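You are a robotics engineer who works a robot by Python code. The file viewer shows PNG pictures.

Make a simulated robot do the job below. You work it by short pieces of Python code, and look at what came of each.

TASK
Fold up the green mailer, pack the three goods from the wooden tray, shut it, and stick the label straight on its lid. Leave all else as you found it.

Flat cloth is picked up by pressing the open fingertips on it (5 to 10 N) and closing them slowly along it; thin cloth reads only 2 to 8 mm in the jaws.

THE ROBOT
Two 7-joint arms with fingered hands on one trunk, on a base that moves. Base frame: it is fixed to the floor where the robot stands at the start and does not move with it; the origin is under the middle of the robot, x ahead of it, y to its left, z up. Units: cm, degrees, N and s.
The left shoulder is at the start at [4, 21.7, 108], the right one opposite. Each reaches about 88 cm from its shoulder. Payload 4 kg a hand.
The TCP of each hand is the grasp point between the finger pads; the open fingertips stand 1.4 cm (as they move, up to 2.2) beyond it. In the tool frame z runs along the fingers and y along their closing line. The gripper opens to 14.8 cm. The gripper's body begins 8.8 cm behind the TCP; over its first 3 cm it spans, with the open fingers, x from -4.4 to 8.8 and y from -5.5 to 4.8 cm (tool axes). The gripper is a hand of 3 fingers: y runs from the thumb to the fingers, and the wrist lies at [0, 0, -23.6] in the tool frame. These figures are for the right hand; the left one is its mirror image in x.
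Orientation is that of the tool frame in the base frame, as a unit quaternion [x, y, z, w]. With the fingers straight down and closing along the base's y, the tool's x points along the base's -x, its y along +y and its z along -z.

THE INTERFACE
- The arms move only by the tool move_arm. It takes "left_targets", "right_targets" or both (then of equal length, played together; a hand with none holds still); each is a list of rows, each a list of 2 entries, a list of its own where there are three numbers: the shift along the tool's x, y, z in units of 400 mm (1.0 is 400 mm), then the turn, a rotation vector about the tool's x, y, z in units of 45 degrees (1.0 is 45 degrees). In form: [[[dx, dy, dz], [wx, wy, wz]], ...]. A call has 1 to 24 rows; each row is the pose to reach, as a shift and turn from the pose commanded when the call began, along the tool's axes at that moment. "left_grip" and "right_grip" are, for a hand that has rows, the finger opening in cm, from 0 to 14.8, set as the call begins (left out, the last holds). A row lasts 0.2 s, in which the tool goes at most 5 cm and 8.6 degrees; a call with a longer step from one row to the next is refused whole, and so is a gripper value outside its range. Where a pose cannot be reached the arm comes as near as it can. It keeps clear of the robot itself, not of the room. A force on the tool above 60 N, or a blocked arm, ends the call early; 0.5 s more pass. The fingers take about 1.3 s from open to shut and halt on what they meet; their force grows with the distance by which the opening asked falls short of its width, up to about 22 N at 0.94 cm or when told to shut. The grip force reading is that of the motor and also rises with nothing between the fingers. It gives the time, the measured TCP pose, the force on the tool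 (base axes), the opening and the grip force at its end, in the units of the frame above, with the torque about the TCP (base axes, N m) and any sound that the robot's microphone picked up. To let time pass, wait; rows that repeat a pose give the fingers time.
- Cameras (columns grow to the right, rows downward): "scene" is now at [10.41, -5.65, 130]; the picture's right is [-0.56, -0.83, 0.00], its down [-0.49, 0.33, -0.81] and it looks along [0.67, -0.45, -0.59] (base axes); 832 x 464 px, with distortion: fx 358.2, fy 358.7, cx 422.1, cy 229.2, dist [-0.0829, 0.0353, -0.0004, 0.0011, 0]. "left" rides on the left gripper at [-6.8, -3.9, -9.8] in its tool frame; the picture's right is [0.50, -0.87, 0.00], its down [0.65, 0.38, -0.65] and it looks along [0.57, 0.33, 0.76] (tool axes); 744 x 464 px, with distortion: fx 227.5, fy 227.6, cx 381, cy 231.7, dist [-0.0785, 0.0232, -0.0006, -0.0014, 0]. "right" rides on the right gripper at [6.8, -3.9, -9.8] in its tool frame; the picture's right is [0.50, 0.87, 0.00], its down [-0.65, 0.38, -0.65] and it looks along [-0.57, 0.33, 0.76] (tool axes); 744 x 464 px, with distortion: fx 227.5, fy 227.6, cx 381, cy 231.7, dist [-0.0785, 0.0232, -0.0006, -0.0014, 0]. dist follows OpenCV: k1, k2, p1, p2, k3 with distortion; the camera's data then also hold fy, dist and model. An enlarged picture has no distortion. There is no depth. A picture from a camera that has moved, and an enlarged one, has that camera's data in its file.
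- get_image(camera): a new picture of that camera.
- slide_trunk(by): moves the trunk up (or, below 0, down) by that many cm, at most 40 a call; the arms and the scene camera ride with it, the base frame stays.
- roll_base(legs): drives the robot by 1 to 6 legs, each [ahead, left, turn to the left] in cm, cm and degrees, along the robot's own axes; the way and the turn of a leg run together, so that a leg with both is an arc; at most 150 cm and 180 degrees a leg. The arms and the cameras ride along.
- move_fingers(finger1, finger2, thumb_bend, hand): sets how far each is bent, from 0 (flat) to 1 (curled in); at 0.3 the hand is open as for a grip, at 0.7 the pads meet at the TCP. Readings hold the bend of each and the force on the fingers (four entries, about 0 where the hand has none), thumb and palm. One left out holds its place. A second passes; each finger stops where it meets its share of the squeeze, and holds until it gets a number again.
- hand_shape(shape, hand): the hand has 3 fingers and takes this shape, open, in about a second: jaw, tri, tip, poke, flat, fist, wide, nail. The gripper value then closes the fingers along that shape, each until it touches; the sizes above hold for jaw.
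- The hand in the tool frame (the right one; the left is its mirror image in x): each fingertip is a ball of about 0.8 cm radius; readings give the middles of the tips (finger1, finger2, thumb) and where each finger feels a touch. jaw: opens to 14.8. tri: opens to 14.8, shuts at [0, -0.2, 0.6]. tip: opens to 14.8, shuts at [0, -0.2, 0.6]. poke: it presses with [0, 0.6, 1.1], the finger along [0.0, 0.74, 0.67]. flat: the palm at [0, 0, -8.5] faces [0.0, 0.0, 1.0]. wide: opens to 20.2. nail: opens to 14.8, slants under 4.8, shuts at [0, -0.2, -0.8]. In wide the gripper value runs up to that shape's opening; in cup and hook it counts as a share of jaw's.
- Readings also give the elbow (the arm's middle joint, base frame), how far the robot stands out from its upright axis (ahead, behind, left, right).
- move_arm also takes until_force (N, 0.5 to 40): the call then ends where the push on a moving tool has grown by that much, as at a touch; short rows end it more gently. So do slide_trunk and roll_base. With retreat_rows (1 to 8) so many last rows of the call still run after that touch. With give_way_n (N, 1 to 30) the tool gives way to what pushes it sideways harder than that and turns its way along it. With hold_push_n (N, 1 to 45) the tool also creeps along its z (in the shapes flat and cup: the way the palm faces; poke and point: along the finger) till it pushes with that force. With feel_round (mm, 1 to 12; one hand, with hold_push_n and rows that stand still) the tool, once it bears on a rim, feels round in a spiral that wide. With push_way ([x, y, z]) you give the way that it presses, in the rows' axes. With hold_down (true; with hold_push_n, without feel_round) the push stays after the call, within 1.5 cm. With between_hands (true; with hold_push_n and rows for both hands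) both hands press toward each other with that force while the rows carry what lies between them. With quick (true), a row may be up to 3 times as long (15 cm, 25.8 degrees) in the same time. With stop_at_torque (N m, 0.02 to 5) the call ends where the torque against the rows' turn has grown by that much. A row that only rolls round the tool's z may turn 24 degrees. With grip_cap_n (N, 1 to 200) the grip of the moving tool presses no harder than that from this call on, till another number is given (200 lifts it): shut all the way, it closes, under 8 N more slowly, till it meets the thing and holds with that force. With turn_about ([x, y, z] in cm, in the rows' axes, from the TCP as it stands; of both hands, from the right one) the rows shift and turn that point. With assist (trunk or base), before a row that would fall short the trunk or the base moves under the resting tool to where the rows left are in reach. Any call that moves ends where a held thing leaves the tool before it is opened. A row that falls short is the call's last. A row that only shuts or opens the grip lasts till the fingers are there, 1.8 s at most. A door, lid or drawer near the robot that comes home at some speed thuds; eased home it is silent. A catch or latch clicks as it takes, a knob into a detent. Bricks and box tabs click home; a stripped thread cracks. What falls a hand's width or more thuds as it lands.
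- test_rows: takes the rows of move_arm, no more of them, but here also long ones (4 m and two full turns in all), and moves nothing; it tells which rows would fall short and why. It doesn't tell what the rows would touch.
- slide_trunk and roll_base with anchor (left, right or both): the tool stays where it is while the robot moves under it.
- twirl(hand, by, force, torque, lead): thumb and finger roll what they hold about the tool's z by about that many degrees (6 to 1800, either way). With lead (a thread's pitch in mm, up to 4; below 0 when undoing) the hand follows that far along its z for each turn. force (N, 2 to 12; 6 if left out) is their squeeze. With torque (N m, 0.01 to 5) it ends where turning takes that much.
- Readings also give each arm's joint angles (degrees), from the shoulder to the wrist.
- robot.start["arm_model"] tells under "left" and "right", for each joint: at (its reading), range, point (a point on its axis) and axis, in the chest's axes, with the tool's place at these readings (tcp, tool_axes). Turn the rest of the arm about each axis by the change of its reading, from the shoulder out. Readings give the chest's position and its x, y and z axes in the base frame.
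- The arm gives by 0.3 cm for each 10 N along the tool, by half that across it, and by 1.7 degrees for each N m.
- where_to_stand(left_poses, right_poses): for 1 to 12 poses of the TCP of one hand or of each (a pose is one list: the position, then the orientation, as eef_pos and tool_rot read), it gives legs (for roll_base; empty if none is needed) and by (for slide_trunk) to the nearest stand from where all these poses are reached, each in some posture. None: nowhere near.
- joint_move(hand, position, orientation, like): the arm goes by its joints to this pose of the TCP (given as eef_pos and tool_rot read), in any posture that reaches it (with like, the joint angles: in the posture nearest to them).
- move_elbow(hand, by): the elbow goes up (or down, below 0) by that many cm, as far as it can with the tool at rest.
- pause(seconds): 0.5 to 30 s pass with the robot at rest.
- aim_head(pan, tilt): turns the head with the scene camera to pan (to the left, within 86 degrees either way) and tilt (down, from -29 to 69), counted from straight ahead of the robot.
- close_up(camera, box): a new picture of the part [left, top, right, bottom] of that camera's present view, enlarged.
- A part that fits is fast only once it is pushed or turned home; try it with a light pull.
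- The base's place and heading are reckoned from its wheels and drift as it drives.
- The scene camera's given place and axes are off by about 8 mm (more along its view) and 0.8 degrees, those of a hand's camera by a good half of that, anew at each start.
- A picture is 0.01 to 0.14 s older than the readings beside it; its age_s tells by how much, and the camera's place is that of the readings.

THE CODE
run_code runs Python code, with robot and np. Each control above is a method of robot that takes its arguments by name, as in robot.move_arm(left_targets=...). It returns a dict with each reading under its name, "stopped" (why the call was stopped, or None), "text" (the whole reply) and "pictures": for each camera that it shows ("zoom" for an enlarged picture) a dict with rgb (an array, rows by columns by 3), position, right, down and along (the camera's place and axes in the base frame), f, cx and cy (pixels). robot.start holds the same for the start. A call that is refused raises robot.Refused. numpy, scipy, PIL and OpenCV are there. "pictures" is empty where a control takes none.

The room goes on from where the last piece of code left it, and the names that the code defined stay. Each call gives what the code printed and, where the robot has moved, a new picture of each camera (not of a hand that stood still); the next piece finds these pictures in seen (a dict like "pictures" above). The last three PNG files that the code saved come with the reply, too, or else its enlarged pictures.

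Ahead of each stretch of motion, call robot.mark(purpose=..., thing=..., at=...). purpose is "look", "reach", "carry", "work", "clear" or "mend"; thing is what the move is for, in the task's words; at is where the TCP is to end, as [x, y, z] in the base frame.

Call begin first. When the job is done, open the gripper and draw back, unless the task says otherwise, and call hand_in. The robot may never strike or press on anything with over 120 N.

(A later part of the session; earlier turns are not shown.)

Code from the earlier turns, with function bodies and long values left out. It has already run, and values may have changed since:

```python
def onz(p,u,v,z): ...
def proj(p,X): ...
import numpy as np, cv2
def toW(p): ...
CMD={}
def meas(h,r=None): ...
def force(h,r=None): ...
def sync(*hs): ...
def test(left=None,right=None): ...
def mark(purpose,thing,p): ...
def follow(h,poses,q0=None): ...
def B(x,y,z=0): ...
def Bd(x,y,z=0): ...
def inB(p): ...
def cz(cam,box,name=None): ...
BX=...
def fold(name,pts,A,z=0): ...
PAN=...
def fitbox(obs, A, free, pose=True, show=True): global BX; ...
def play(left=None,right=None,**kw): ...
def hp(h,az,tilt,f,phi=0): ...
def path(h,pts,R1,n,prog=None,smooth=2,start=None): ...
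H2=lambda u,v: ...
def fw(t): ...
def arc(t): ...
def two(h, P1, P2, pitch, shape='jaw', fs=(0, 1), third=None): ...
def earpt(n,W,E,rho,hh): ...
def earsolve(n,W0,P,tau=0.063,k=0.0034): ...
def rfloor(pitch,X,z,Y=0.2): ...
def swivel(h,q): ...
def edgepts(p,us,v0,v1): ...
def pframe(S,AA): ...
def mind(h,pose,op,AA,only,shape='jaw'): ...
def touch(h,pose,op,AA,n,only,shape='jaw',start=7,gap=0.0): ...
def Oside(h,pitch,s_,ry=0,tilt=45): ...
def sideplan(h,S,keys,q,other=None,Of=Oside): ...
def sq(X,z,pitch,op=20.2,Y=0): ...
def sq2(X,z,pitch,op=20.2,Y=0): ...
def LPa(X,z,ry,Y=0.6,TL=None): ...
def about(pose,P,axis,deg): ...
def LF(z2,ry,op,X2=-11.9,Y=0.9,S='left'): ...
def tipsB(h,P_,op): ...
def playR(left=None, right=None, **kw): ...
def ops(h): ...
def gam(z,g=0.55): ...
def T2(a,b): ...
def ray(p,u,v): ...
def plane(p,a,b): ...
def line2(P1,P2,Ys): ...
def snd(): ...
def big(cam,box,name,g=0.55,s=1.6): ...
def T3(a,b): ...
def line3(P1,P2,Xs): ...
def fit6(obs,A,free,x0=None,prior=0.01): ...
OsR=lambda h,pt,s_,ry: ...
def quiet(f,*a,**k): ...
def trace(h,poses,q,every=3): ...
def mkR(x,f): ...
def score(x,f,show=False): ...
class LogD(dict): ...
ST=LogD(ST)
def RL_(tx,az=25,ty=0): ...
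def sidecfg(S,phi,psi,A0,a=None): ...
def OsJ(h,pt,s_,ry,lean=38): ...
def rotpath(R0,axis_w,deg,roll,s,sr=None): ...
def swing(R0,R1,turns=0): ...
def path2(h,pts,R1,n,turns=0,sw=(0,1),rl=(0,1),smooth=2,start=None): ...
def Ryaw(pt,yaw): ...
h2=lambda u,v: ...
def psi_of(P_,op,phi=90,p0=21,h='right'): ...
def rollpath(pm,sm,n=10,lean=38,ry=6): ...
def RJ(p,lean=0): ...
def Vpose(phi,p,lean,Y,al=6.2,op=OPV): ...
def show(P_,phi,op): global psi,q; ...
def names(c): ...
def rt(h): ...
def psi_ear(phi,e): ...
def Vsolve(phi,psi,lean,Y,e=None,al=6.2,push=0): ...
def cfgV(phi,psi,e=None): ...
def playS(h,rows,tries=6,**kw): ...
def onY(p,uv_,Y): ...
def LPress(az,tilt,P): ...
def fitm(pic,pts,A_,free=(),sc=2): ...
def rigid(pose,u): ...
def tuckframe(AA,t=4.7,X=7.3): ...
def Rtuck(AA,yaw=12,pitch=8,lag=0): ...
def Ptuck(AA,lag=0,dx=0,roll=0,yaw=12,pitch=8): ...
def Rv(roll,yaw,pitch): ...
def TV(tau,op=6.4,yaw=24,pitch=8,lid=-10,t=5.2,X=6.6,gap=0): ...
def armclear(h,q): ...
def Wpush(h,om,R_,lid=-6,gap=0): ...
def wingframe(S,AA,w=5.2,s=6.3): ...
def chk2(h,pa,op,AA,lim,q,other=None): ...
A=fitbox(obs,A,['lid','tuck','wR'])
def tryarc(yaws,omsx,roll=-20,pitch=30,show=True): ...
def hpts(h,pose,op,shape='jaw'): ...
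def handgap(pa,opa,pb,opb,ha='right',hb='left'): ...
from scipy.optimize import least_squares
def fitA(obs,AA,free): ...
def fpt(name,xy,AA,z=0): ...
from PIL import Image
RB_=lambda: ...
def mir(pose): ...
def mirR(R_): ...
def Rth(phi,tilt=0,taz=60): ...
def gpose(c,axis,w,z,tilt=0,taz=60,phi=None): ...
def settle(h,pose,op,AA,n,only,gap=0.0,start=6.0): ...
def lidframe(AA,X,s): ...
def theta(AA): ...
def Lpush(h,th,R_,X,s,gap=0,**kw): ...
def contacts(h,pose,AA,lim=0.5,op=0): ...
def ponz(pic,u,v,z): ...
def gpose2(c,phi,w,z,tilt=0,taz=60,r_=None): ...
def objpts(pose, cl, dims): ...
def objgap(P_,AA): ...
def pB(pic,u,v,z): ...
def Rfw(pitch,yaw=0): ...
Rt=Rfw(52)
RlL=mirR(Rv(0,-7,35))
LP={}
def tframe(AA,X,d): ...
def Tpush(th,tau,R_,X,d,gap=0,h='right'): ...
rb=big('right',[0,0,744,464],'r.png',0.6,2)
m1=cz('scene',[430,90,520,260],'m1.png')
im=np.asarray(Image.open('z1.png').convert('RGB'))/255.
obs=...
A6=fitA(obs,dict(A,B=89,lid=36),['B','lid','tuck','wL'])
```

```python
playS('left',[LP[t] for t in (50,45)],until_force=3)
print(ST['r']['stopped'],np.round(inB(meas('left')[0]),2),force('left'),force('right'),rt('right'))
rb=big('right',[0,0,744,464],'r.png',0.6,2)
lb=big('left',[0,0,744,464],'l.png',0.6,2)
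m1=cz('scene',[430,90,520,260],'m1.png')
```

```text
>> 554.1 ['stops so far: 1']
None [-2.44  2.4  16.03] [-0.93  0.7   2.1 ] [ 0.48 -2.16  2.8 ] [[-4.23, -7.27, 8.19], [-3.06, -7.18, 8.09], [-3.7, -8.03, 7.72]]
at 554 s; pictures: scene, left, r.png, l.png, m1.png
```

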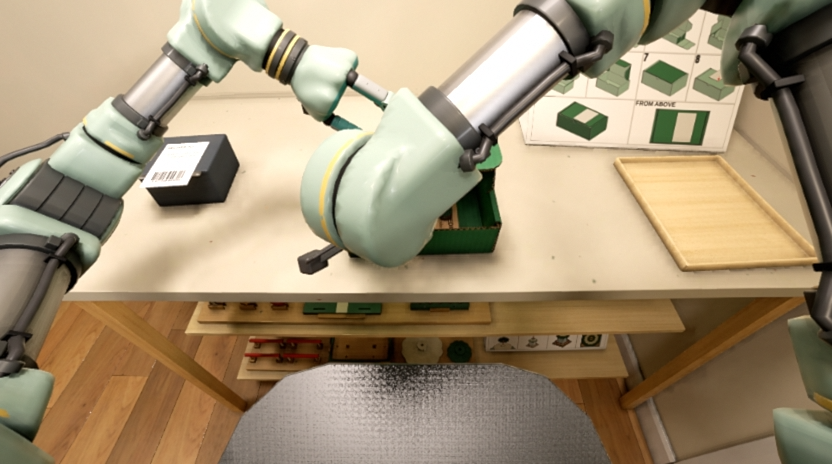

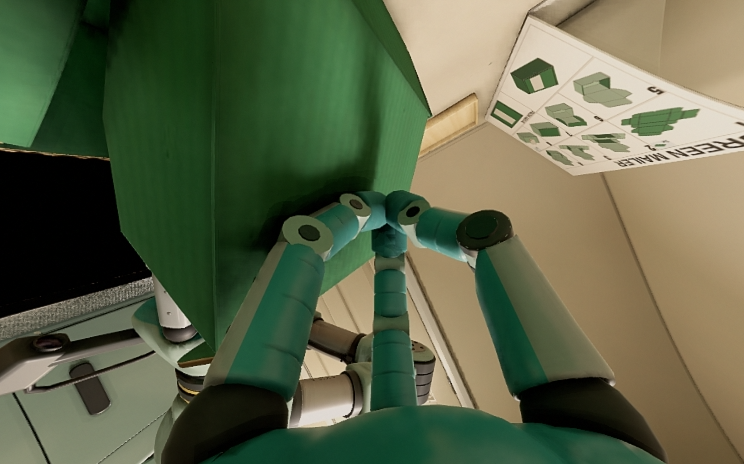

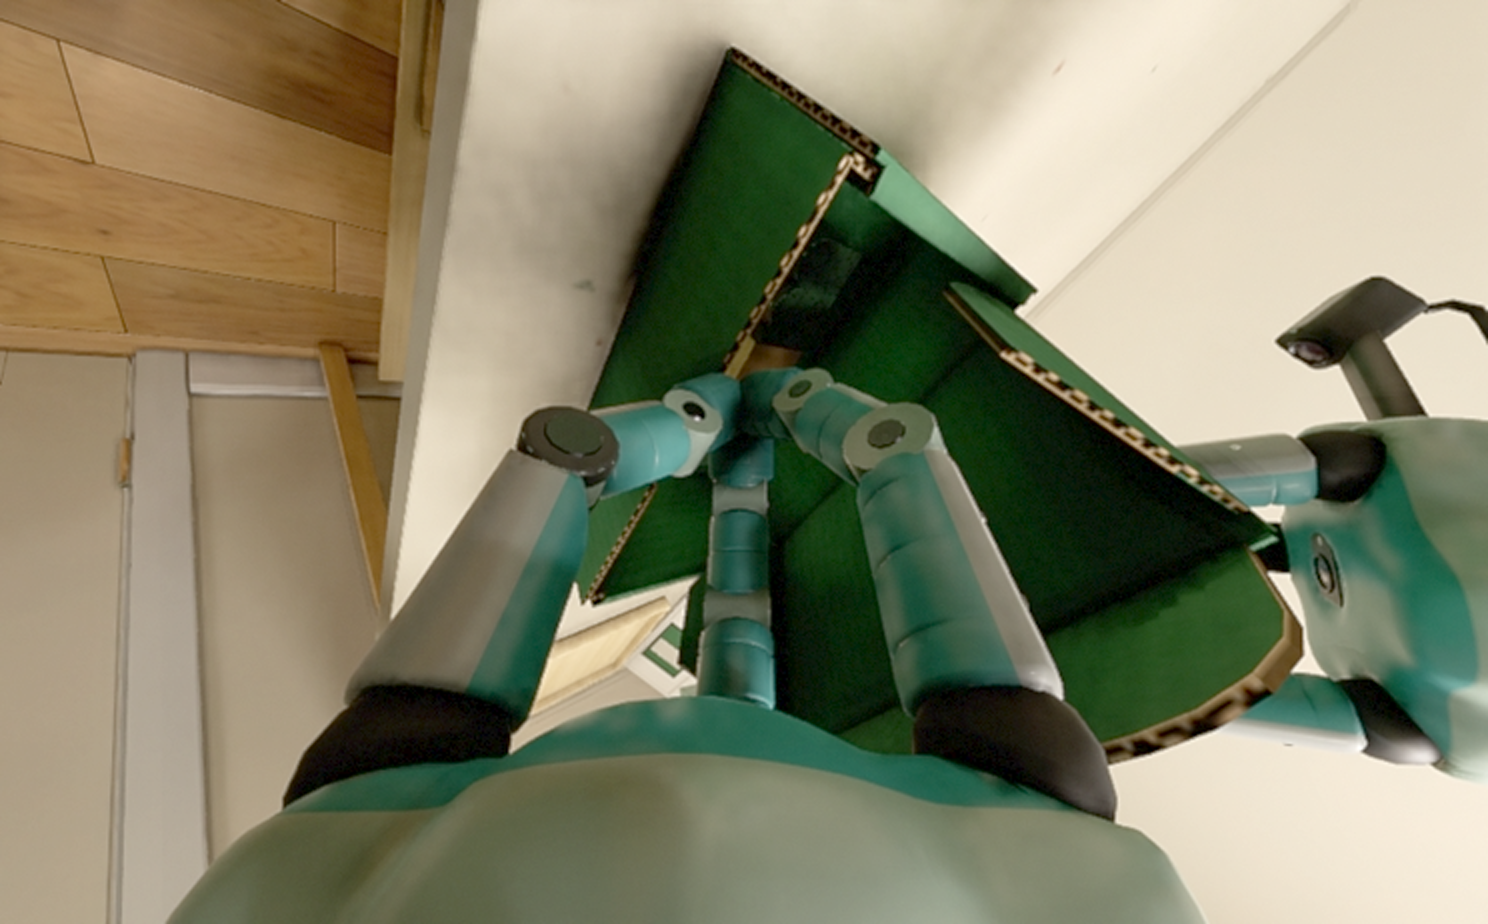

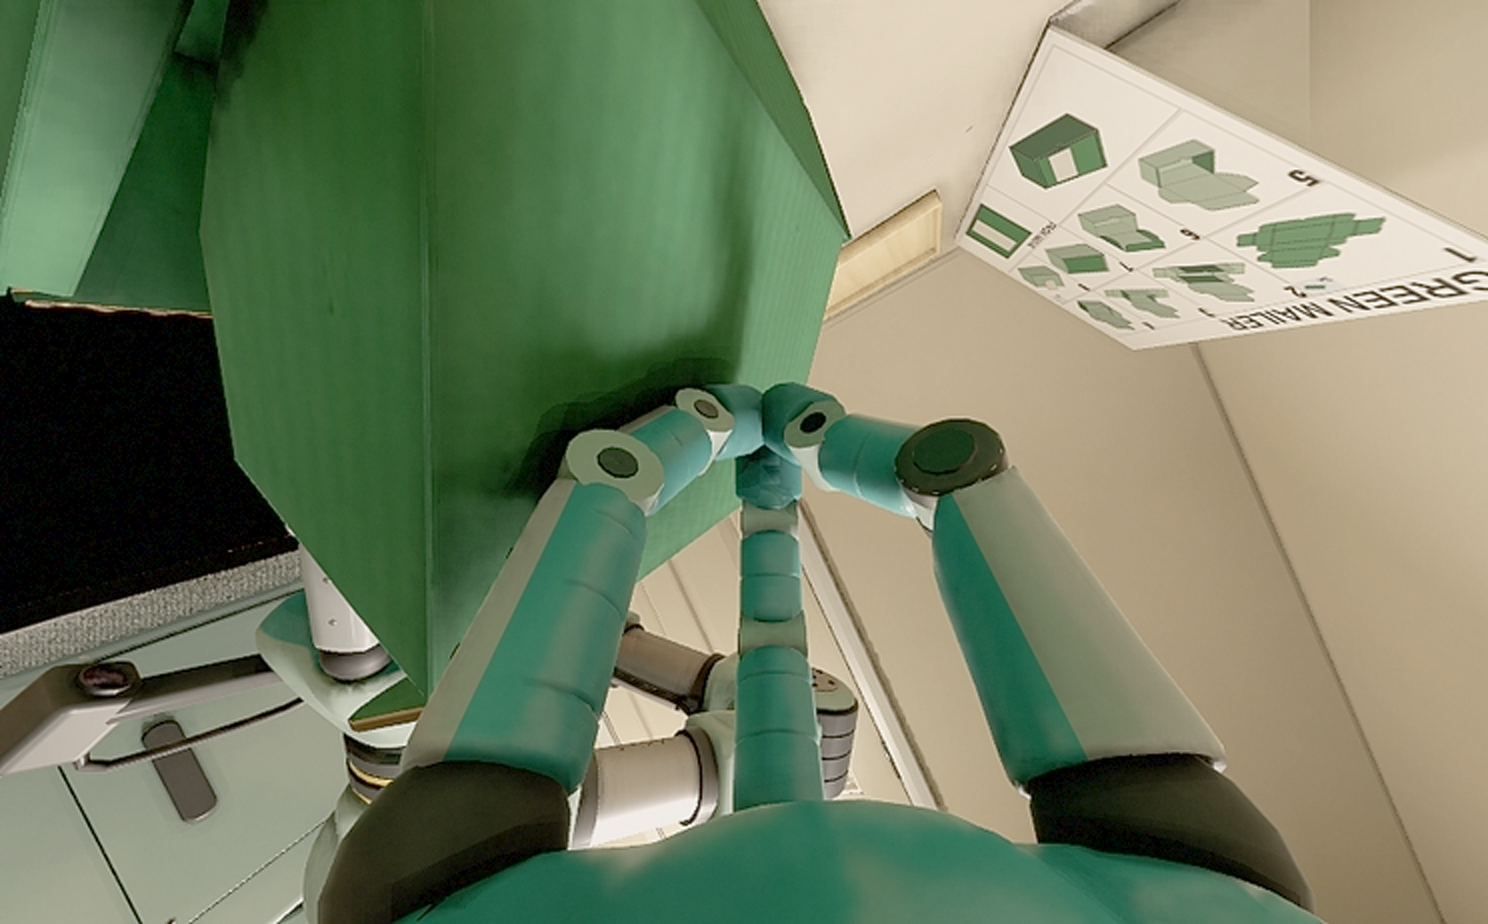

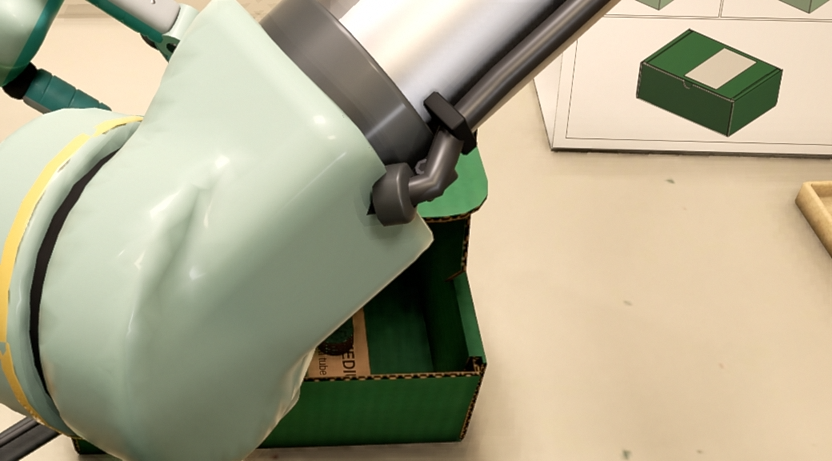

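```python
z1=cz('scene',[470,140,510,215],'z1.png')
im=np.asarray(Image.open('z1.png').convert('RGB'))/255.; Image.fromarray((im**0.55*255).astype('uint8')).save('z1.png')
def ray_X(pic,u,v,X):
    p0=np.asarray(onz(pic,u,v,100.0)); p1=np.asarray(onz(pic,u,v,90.0)); a,b=inB(p0),inB(p1)
    t=(X-a[0])/(b[0]-a[0]); return np.round(a+t*(b-a),2)
print('right side wall outer top line',ray_X(z1,425,238,11.05),ray_X(z1,474,458,11.05))
print('right cam: BL top',np.round(inB(onz(rb,*h2(1035,293),85.3+7.5)),2))
print('tuck pts (scene)',[ray_X(m1,u,v,X).tolist() for u,v,X in [(487,185,9.25),(484,203,8.6),(468,213,7)]])
print('wing pts (scene)',[ray_X(m1,u,v,9.6).tolist() for u,v in [(466,272),(468,222)]])
print('left cam: wing',[ray_X(lb,*h2(u,v),-9.72).tolist() for u,v in [(237,460),(201,230),(427,695),(427,100)]], 'wall top',[ray_X(lb,*h2(u,v),X).tolist() for u,v,X in [(75,293,-9.85),(178,30,-9.85),(5,285,-11.05)]])
```

```text
right side wall outer top line [11.05  1.96  7.33] [11.05 -5.19  6.73]
right cam: BL top [-11.06   7.97   7.5 ]
tuck pts (scene) [[9.25, -6.58, 17.85], [8.6, -8.69, 18.55], [7.0, -12.03, 20.75]]
wing pts (scene) [[9.6, -4.99, 11.36], [9.6, -3.73, 13.48]]
left cam: wing [[-9.72, -5.63, 11.92], [-9.72, -2.75, 8.59], [-9.72, -2.86, 17.82], [-9.72, 3.32, 10.87]] wall top [[-9.85, -9.05, 6.18], [-9.85, -0.4, 6.92], [-11.05, -7.02, 7.38]]
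at 554 s; pictures: z1.png
```

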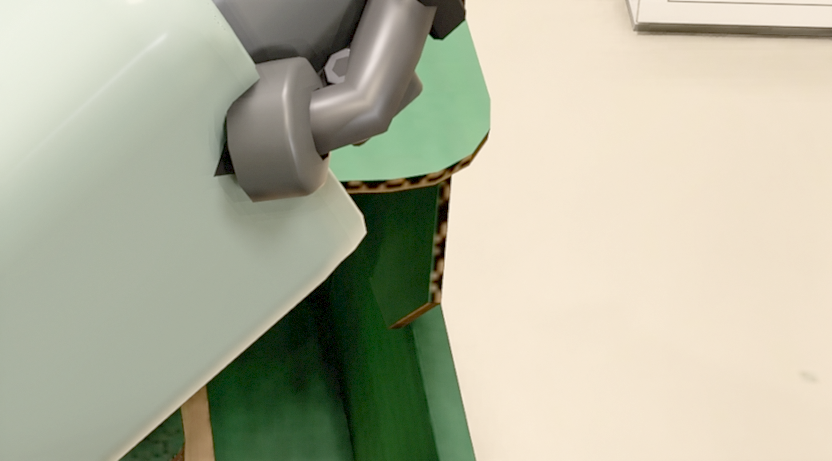

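```python
A.update(B=89.0,tuck=48)
def AAt(th,tau=48): 
    a=dict(A,tuck=tau); a['lid']=180-a['B']-th; return a
Lnow=meas('left')
for th in (46,48,50,52,54): print(th,contacts('left',Lnow,AAt(th),1.0))
Tp,AA=Tpush(38,48,Rt,0.2,2.8,gap=1.2); print(np.round(inB(Tp[0]),2))
sync('right')
back=[(CMD['right'][0]+Bd(0,-0.6,0.9),Rt),(CMD['right'][0]+Bd(0.2,-2.6,1.6),Rt)]
Rr=path('right',[B(-2.5,-13.3,11),B(-1,-13.6,15.5),B(0,-11,18.5),B(*(inB(Tp[0])+[0,-0.8,0.8])),Tp[0]],Rt,12,start=back[-1])
ths=[48,48,48,47,45,43,41,39.5,38,38,38,38,38,38]
Ll=[Lpush('left',t,RlL,-2.0,10.0)[0] for t in ths]
qr=ST['r']['right_joint angles']
for t,a,b in zip(ths,Ll,back+Rr):
    qr,e2=follow('right',[b],qr)
    print(t,np.round(inB(a[0]),1),np.round(inB(b[0]),1),np.round(qr),contacts('right',b,AAt(t),1.6),handgap(b,0,a,0))
print(test(right=back+Rr))
print(np.round(inB(CMD['left'][0]),2))
```

```text
46 {'f1>lid': (0.26, 'mid'), 'f1>wL': (0.9, 'prox')}
48 {'f1>lid': (-0.09, 'mid'), 'f1>wL': (0.59, 'prox')}
50 {'f1>lid': (-0.44, 'mid'), 'f1>wL': (0.29, 'prox')}
52 {'f1>lid': (-0.79, 'mid'), 'f2>lid': (0.72, 'tip'), 'f1>wL': (-0.07, 'prox')}
54 {'f1>lid': (-1.14, 'mid'), 'f2>lid': (0.37, 'tip'), 'f1>wL': (-0.44, 'prox')}
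[ 0.2  -7.33 17.67]
48 [-2.5  1.9 16.6] [-3.6 -8.6  9.2] [ 124.    3. -109.  130.  100.  -92.  156.] {'f1>F': (1.03, 'tip'), 'f2>F': (1.03, 'tip'), 'f3>F': (1.06, 'tip'), 'f1>tuck': (1.46, 'prox'), 'f2>tuck': (1.45, 'prox')} (8.2, 'f1mid', 'f1mid')
48 [-2.5  1.9 16.6] [ -3.4 -10.6   9.9] [ 126.    2. -108.  134.  102.  -92.  159.] {} (10.0, 'f1mid', 'f1mid')
48 [-2.5  1.9 16.6] [ -3.1 -11.5  10.3] [ 127.    2. -108.  135.  103.  -92.  160.] {} (10.7, 'f1mid', 'f1mid')
47 [-2.5  1.8 16.5] [ -2.7 -12.4  10.9] [ 129.    2. -107.  137.  104.  -92.  161.] {} (11.3, 'f1mid', 'f1mid')
45 [-2.5  1.4 16.3] [ -2.3 -13.   11.8] [ 131.    3. -106.  138.  106.  -91.  161.] {} (11.5, 'f1dist', 'f1mid')
43 [-2.5  1.1 16.1] [ -1.8 -13.4  13. ] [ 132.    4. -104.  138.  108.  -91.  160.] {} (11.4, 'f1dist', 'f1mid')
41 [-2.5  0.8 15.9] [ -1.4 -13.4  14.3] [ 134.    6. -103.  138.  110.  -91.  157.] {} (11.0, 'f1mid', 'f2mid')
39.5 [-2.5  0.6 15.7] [ -1.  -13.1  15.6] [ 135.    8. -102.  137.  112.  -91.  154.] {} (10.1, 'f1mid', 'f2mid')
38 [-2.5  0.4 15.5] [ -0.6 -12.4  16.8] [ 135.   10. -101.  136.  114.  -91.  151.] {} (9.0, 'f1dist', 'f2mid')
38 [-2.5  0.4 15.5] [ -0.3 -11.4  17.7] [ 135.   12. -101.  134.  114.  -92.  148.] {} (7.9, 'f1dist', 'f2mid')
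38 [-2.5  0.4 15.5] [ -0.  -10.2  18.2] [ 134.   13. -101.  132.  114.  -92.  145.] {} (6.7, 'f1dist', 'f2mid')
38 [-2.5  0.4 15.5] [ 0.1 -9.  18.3] [ 133.   14. -101.  131.  114.  -93.  142.] {} (5.6, 'f1dist', 'f2mid')
38 [-2.5  0.4 15.5] [ 0.2 -8.  18.1] [ 132.   14. -102.  129.  113.  -93.  141.] {} (4.7, 'f1dist', 'f2mid')
38 [-2.5  0.4 15.5] [ 0.2 -7.3 17.7] [ 130.   15. -102.  129.  112.  -93.  140.] {'f3>tuck': (1.2, 'tip')} (4.1, 'f1mid', 'f2mid')
every row is in reach
right fingertips at the last pose, as now bent (base frame): [[57.6, -56.1, 102.7], [57.8, -57.1, 102.6], [56.9, -56.8, 102.2]]
[-2.49  2.52 15.77]
at 554 s; pictures: scene
```

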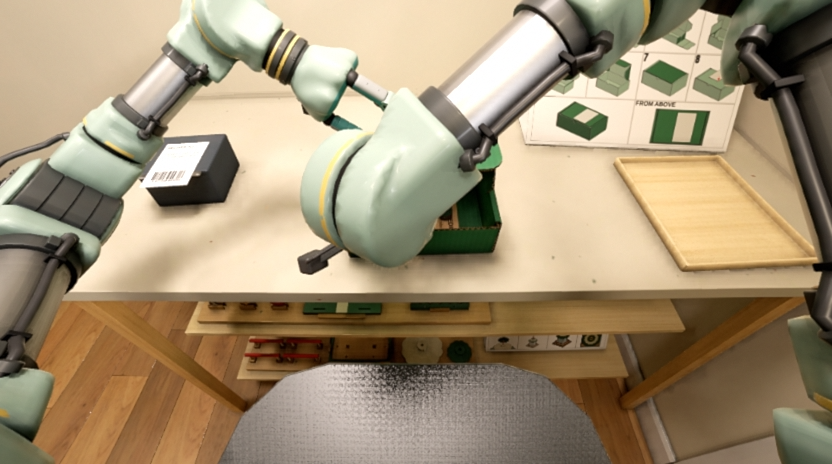

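```python
ss=np.linspace(9.15,8.8,len(ths))
Ll=[Lpush('left',t,RlL,-2.0,s_)[0] for t,s_ in zip(ths,ss)]
d0=CMD['left'][0]-Ll[0][0]; print(np.round(d0,2))
Ll=[(p+d0,R_) for p,R_ in Ll]
mark('reach','tuck flap of the green mailer',Tp[0])
rowsR=back+Rr
play(left=Ll[:9],right=rowsR[:9])
print(ST['r']['stopped'],np.round(inB(meas('left')[0]),2),np.round(inB(meas('right')[0]),2),force('left'),force('right'))
rb=big('right',[0,0,744,464],'r.png',0.6,2)
lb=big('left',[0,0,744,464],'l.png',0.6,2)
m1=cz('scene',[330,90,520,270],'m1.png')
```

```text
[-0.    0.01 -0.2 ]
   >> 556.5 ['stops so far: 1']
None [-2.36  1.14 14.99] [ -0.59 -12.21  16.86] [-0.08  1.11  0.6 ] [-0.41 -0.06 -0.1 ]
at 556 s; pictures: scene, right, left, r.png, l.png, m1.png
```

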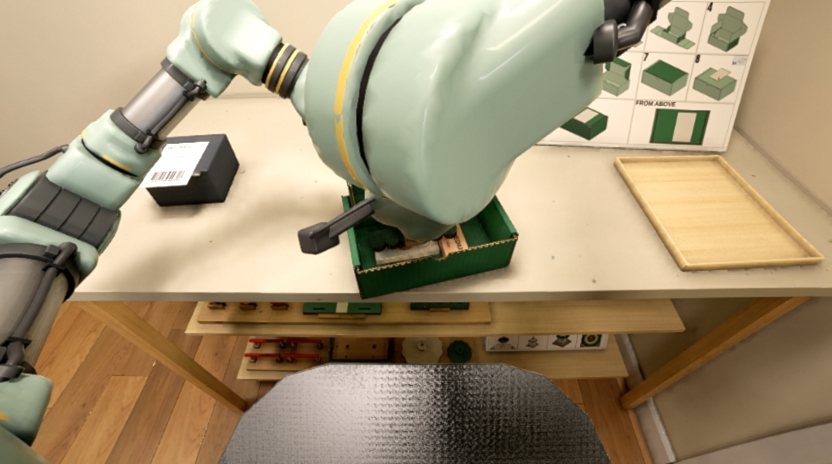

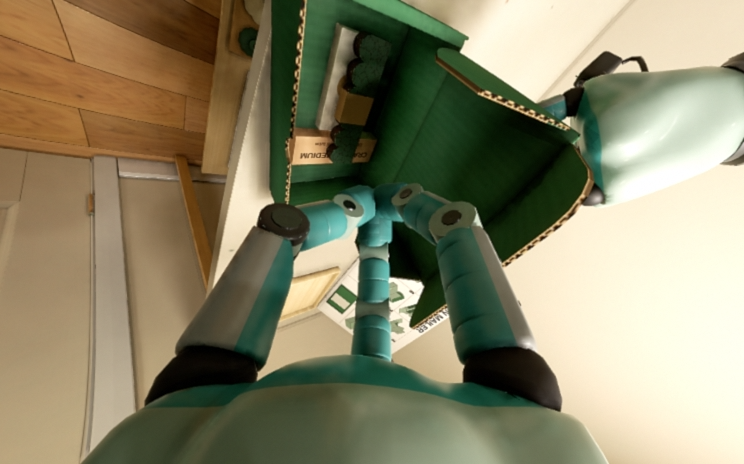

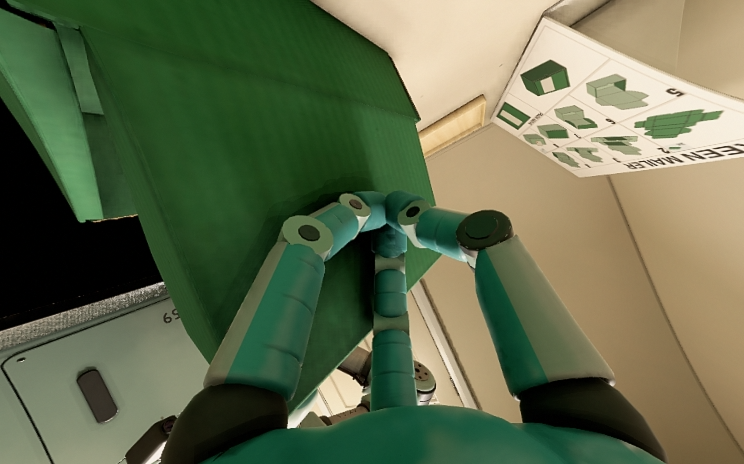

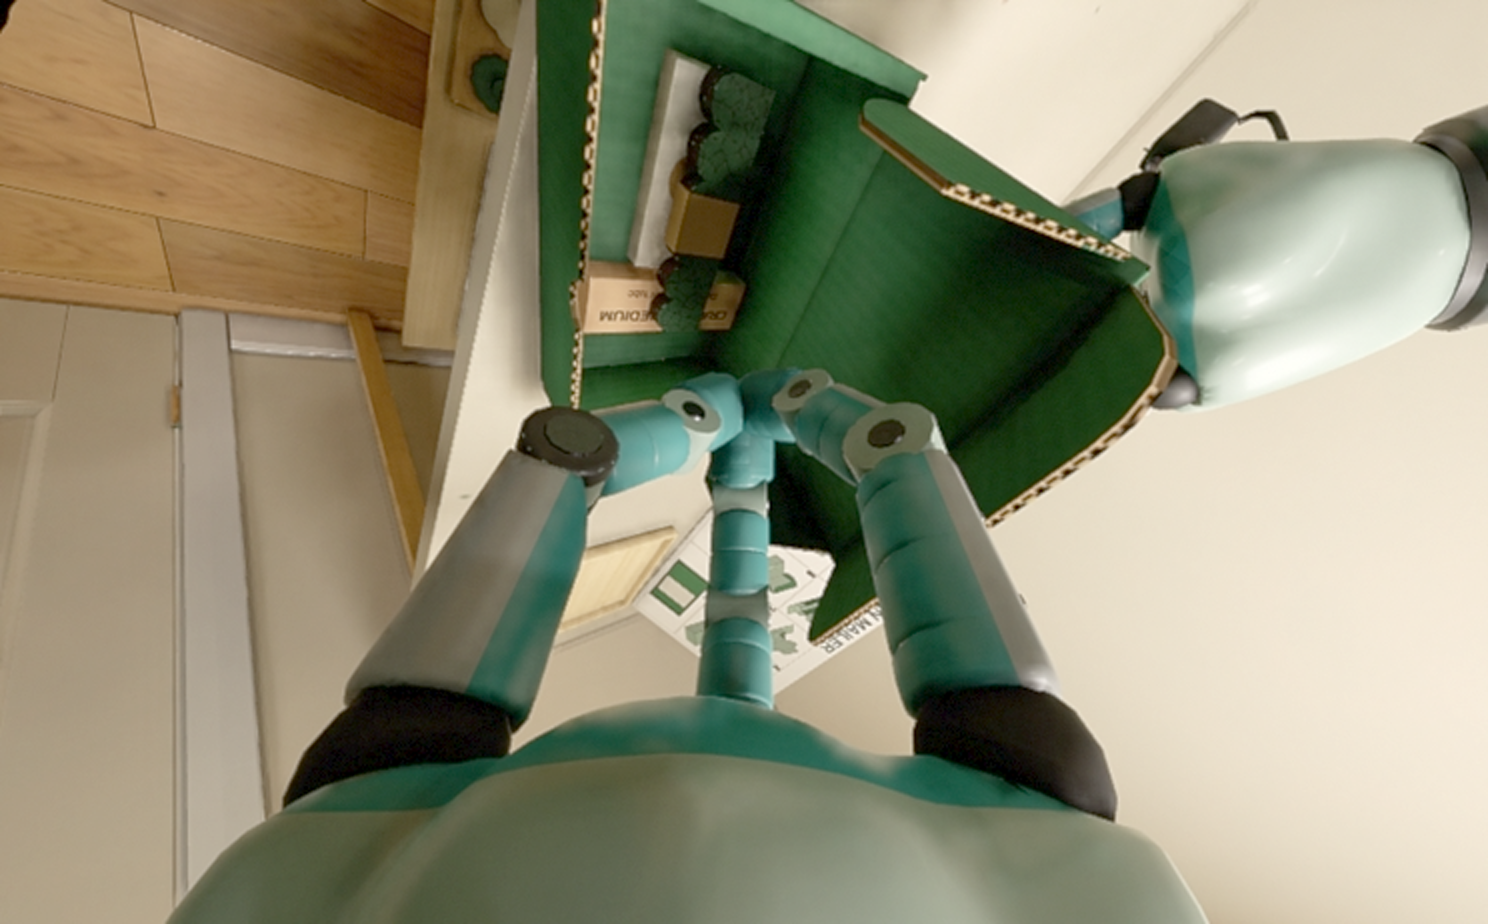

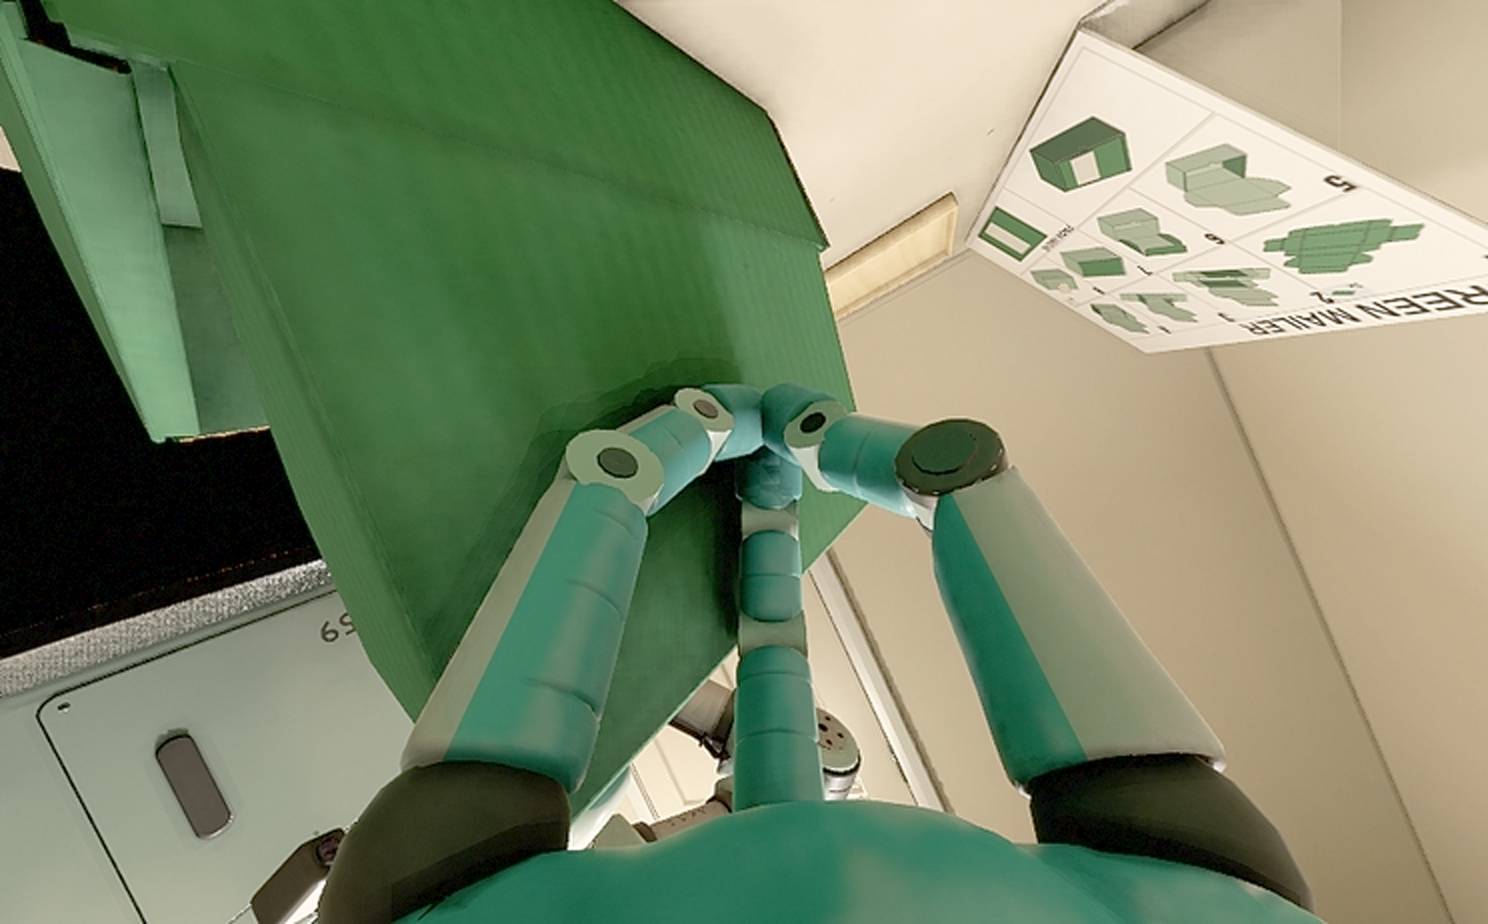

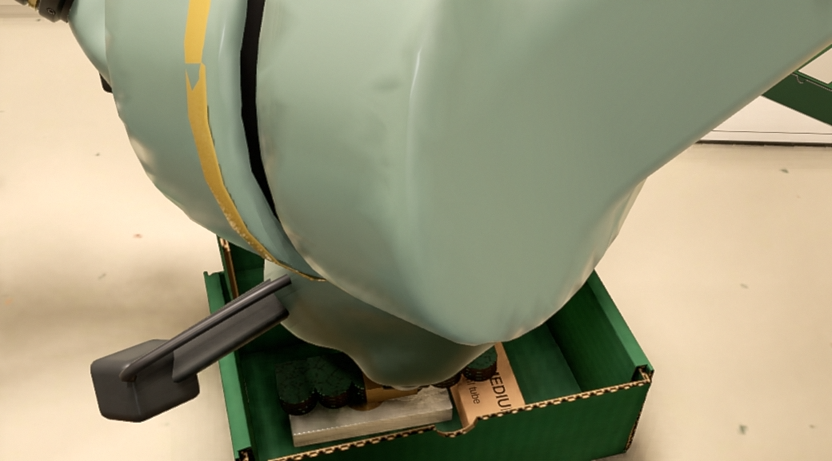

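```python
s1=cz('scene',[320,160,540,310],'s1.png')
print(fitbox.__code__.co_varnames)
print(PAN['F'],PAN['B'],PAN['base'])
```

```text
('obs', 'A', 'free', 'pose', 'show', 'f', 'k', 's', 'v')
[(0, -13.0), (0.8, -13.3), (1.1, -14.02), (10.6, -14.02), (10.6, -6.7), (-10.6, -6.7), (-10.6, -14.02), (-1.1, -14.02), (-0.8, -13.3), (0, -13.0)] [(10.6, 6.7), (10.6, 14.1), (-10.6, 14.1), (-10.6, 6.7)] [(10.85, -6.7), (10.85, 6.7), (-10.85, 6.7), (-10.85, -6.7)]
at 556 s; pictures: s1.png
```

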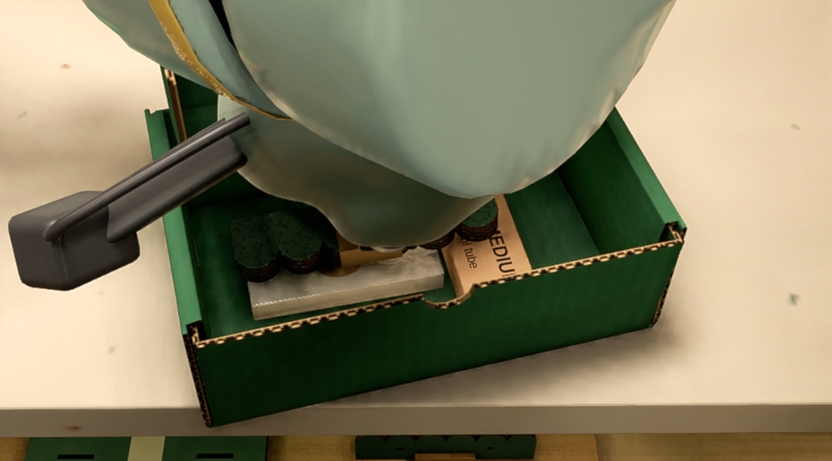

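```python
def fitP(obs,AA,free,pose=True,tilt=False):
    c0=BX['c'].copy(); a0=BX['a']
    def pt(name,xy,a,x):
        p=np.asarray(xy,float) if name=='pt' else np.asarray(fold(name,np.array([xy],float),a,0))[0]
        an=np.radians(a0+x[2]); 
        return np.array([c0[0]+x[0]+p[0]*np.cos(an)-p[1]*np.sin(an),c0[1]+x[1]+p[0]*np.sin(an)+p[1]*np.cos(an),85.3+p[2]])
    def f(x):
        a=dict(AA); a.update(dict(zip(free,x[3:]))); out=[]
        for pic,name,xy,uv in obs:
            P_=pt(name,xy,a,x if pose else [0,0,0])
            dist=np.linalg.norm(P_-toW(np.array(pic['position'],float))) if False else None
            q=np.ravel(proj(pic,P_))[:2]
            q2=np.ravel(proj(pic,P_+[0.07,0.07,0.0]))[:2]; q3=np.ravel(proj(pic,P_+[0,0,0.1]))[:2]; q4=np.ravel(proj(pic,P_+[0.07,-0.07,0.0]))[:2]
            sc=max(np.linalg.norm(q2-q),np.linalg.norm(q3-q),np.linalg.norm(q4-q))*10
            out+=list((q-np.array(uv))/sc)
        return out+list(np.array(x[:3])*(1e-4 if pose else 1))
    s=least_squares(f,[0,0,0]+[AA[k] for k in free])
    a=dict(AA); a.update({k:round(float(v),1) for k,v in zip(free,s.x[3:])})
    c=c0+[s.x[0],s.x[1],0]; an=a0+s.x[2]
    print('c',np.round(c,2),'a',round(an,1),{k:a[k] for k in free},'res cm',np.round(np.hypot(s.fun[:-3:2],s.fun[1:-3:2]),2))
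    return a,c,an
obs=[(s1,'pt',(-10.75,-6.95,-0.3),(209,426)),(s1,'pt',(10.75,-6.95,-0.3),(652,328)),(s1,'F',(-10.6,-14.02),(196,344)),(s1,'F',(10.6,-14.02),(682,239)),(s1,'F',(0,-13.0),(447,303)),(s1,'pt',(-11.05,6.6,7.5),(146,111)),
 (rb,'pt',(-11.05,6.6,7.5),h2(926,76)),(rb,'F',(0,-13.0),h2(577,310)),(rb,'lid',(-9.72,27.1),h2(1147,268)),(rb,'wL',(-16.15,24.2),h2(947,188)),(rb,'wL',(-16.15,19.6),h2(861,120)),(rb,'tuck',(7,33.8),h2(813,641)),(rb,'tuck',(-7,33.8),h2(1150,398)),
 (lb,'B',(10.6,14.1),h2(829,247)),(lb,'pt',(10.75,6.95,-0.3),h2(767,110)),(lb,'lid',(-9.72,14.1),h2(170,66))]
A7,c7,a7=fitP(obs,dict(A,lid=20),['F','B','lid','tuck','wL'])
print(theta(A7))
print('edge',np.round(onz(s1,5,408,84.95),2),np.round(onz(s1,825,404,84.95),2))
```

```text
c [ 1.15 36.3  85.3 ] a 14.5 {'F': 83.9, 'B': 88.0, 'lid': 16.0, 'tuck': 46.9, 'wL': 91.9} res cm [0.38 0.35 0.15 0.18 0.13 0.15 0.44 0.8  0.17 0.03 0.18 0.38 1.55 0.21 0.31 0.18]
76.00000000000007
edge [-17.21  28.29  84.95] [20.76 28.39 84.95]
at 556 s; pictures: none, as the robot has not moved
```

```python
def setbox(c,a): BX['c']=np.array([c[0],c[1],85.3]); BX['a']=a
A.update(F=85,B=88,tuck=47,lid=13)
TGT=((1.0,41.3),3.0)
setbox(*TGT); a_=BX['a']
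RsL=mirR(Rv(0,-12,35))
Stop=settle('left',(B(3.0,7.5,5.6),RsL),0,A,Bd(0,1,0),['B'],1.5)
print('stop',np.round(Stop[0],1),np.round(inB(Stop[0]),1),contacts('left',Stop,A,2.6))
Rp_=Rfw(65)
fb=Rp_@np.array([0,0.4,0.6])
Pend=settle('right',(B(-3,-7.3,6.2)-fb,Rp_),0,A,Bd(0,-1,0),['F'],0)
setbox(c7,a7); a_=BX['a']
Rp0=Rfw(65)
P0=settle('right',(B(-3,-7.3,6.2)-Rp0@np.array([0,0.4,0.6]),Rp0),0,A,Bd(0,-1,0),['F'],0.7)
print(np.round(P0[0],1),np.round(Pend[0],1),contacts('right',P0,A,1.2))
Lr=path('left',[CMD['left'][0]+Bd(0,2.5,0.3),CMD['left'][0]+Bd(2,7,-2.5),Stop[0]],RsL,12)
Rr=path('right',[P0[0]+Bd(0,-1.5,6),P0[0]+Bd(0,-0.8,2),P0[0]],Rp0,12)
ql=ST['r']['left_joint angles'];qr=ST['r']['right_joint angles']
for a,b in zip(Lr,Rr):
    ql,e1=follow('left',[a],ql); qr,e2=follow('right',[b],qr)
    print(np.round(a[0],1),np.round(b[0],1),round(float(e1),1),round(float(e2),1),round(float(armclear('left',ql))),np.round(qr),contacts('left',a,A,1.2),contacts('right',b,A,1.2))
print(test(left=Lr,right=Rr).split('\n')[0])
```

```text
stop [ 3.4 52.1 90.9] [ 3.  10.6  5.6] {'f1>B': (1.62, 'mid'), 'palm>B': (2.35, ''), 'f2>B': (1.51, 'dist'), 'f1>lid': (2.02, 'prox'), 'palm>lid': (2.25, ''), 'f2>lid': (1.35, 'mid')}
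[ 0.7 26.2 91.9] [-1.5 32.2 91.9] {'f1>F': (0.71, 'dist'), 'f2>F': (0.71, 'dist')}
[ -2.3  43.7 100. ] [  0.5  28.6 101.5] 0.0 0.0 17 [ 135.   10. -102.  137.  113.  -90.  151.] {'f1>lid': (0.81, 'dist'), 'f2>lid': (0.68, 'mid'), 'f2>tuck': (0.86, 'mid')} {}
[-2.5 44.9 99.9] [  0.6  27.9 100.9] 0.0 0.0 17 [ 135.   10. -101.  138.  113.  -90.  151.] {} {}
[-2.4 46.2 99.5] [  0.7  27.1 100.1] 0.0 0.0 17 [ 134.   10. -101.  139.  113.  -89.  151.] {} {}
[-2.3 47.6 98.8] [ 0.8 26.3 99.3] 0.0 0.0 17 [ 133.   10. -101.  141.  112.  -89.  151.] {} {}
[-1.9 48.8 98. ] [ 0.9 25.5 98.5] 0.0 0.0 17 [ 132.   10. -101.  142.  112.  -88.  151.] {} {}
[-1.4 49.8 97. ] [ 1.  25.1 97.6] 0.0 0.0 17 [ 131.   10. -101.  143.  111.  -88.  151.] {} {}
[-0.6 50.4 95.9] [ 1.  25.  96.6] 0.0 0.1 17 [ 129.   10. -101.  143.  110.  -88.  150.] {} {}
[ 0.3 50.8 94.8] [ 0.9 25.1 95.5] 0.0 0.0 17 [ 127.   10. -102.  143.  108.  -87.  149.] {} {}
[ 1.3 51.2 93.6] [ 0.9 25.4 94.3] 0.0 0.0 16 [ 124.   11. -103.  143.  107.  -87.  147.] {} {}
[ 2.1 51.6 92.5] [ 0.8 25.6 93.3] 0.0 0.0 16 [ 122.   11. -104.  142.  105.  -87.  145.] {} {}
[ 2.9 51.9 91.6] [ 0.7 25.9 92.5] 0.0 0.0 16 [ 120.   12. -104.  141.  104.  -87.  143.] {} {'f1>F': (0.98, 'dist'), 'f2>F': (1.0, 'dist')}
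[ 3.4 52.1 90.9] [ 0.7 26.2 91.9] 0.0 0.0 16 [ 119.   12. -104.  141.  103.  -87.  142.] {} {'f1>F': (0.71, 'dist'), 'f2>F': (0.71, 'dist')}
every row is in reach
at 556 s; pictures: scene
```

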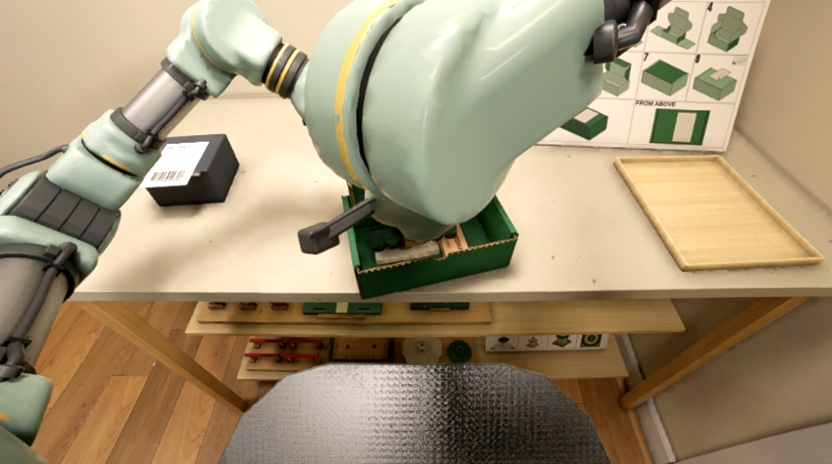

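```python
Rp0=Rfw(70)
P0=settle('right',(B(-3,-7.3,6.3)-Rp0@np.array([0,0.4,0.6]),Rp0),0,A,Bd(0,-1,0),['F'],0.7)
Rr=path('right',[P0[0]+Bd(0,-0.8,6),P0[0]+Bd(0,-0.6,2),P0[0]],Rp0,12)
print([contacts('right',b,A,0.9) for b in Rr[-5:]],test(left=Lr,right=Rr).split('\n')[0])
mark('mend','push the green mailer back from the table edge',Pend[0])
play(left=Lr,right=Rr)
print(ST['r']['stopped'],np.round(meas('left')[0],2),np.round(meas('right')[0],2),np.round(P0[0],2),force('left'),force('right'))
rb=big('right',[0,0,744,464],'r.png',0.6,2)
lb=big('left',[0,0,744,464],'l.png',0.6,2)
```

```text
[{}, {}, {}, {}, {'f1>F': (0.7, 'dist'), 'f2>F': (0.7, 'dist')}] every row is in reach
   >> 559.9 ['stops so far: 1']
None [ 3.42 51.98 91.14] [ 0.59 26.27 92.  ] [ 0.69 26.12 92.03] [0.48 0.75 0.3 ] [0.18 0.79 0.8 ]
at 560 s; pictures: scene, right, left, r.png, l.png
```

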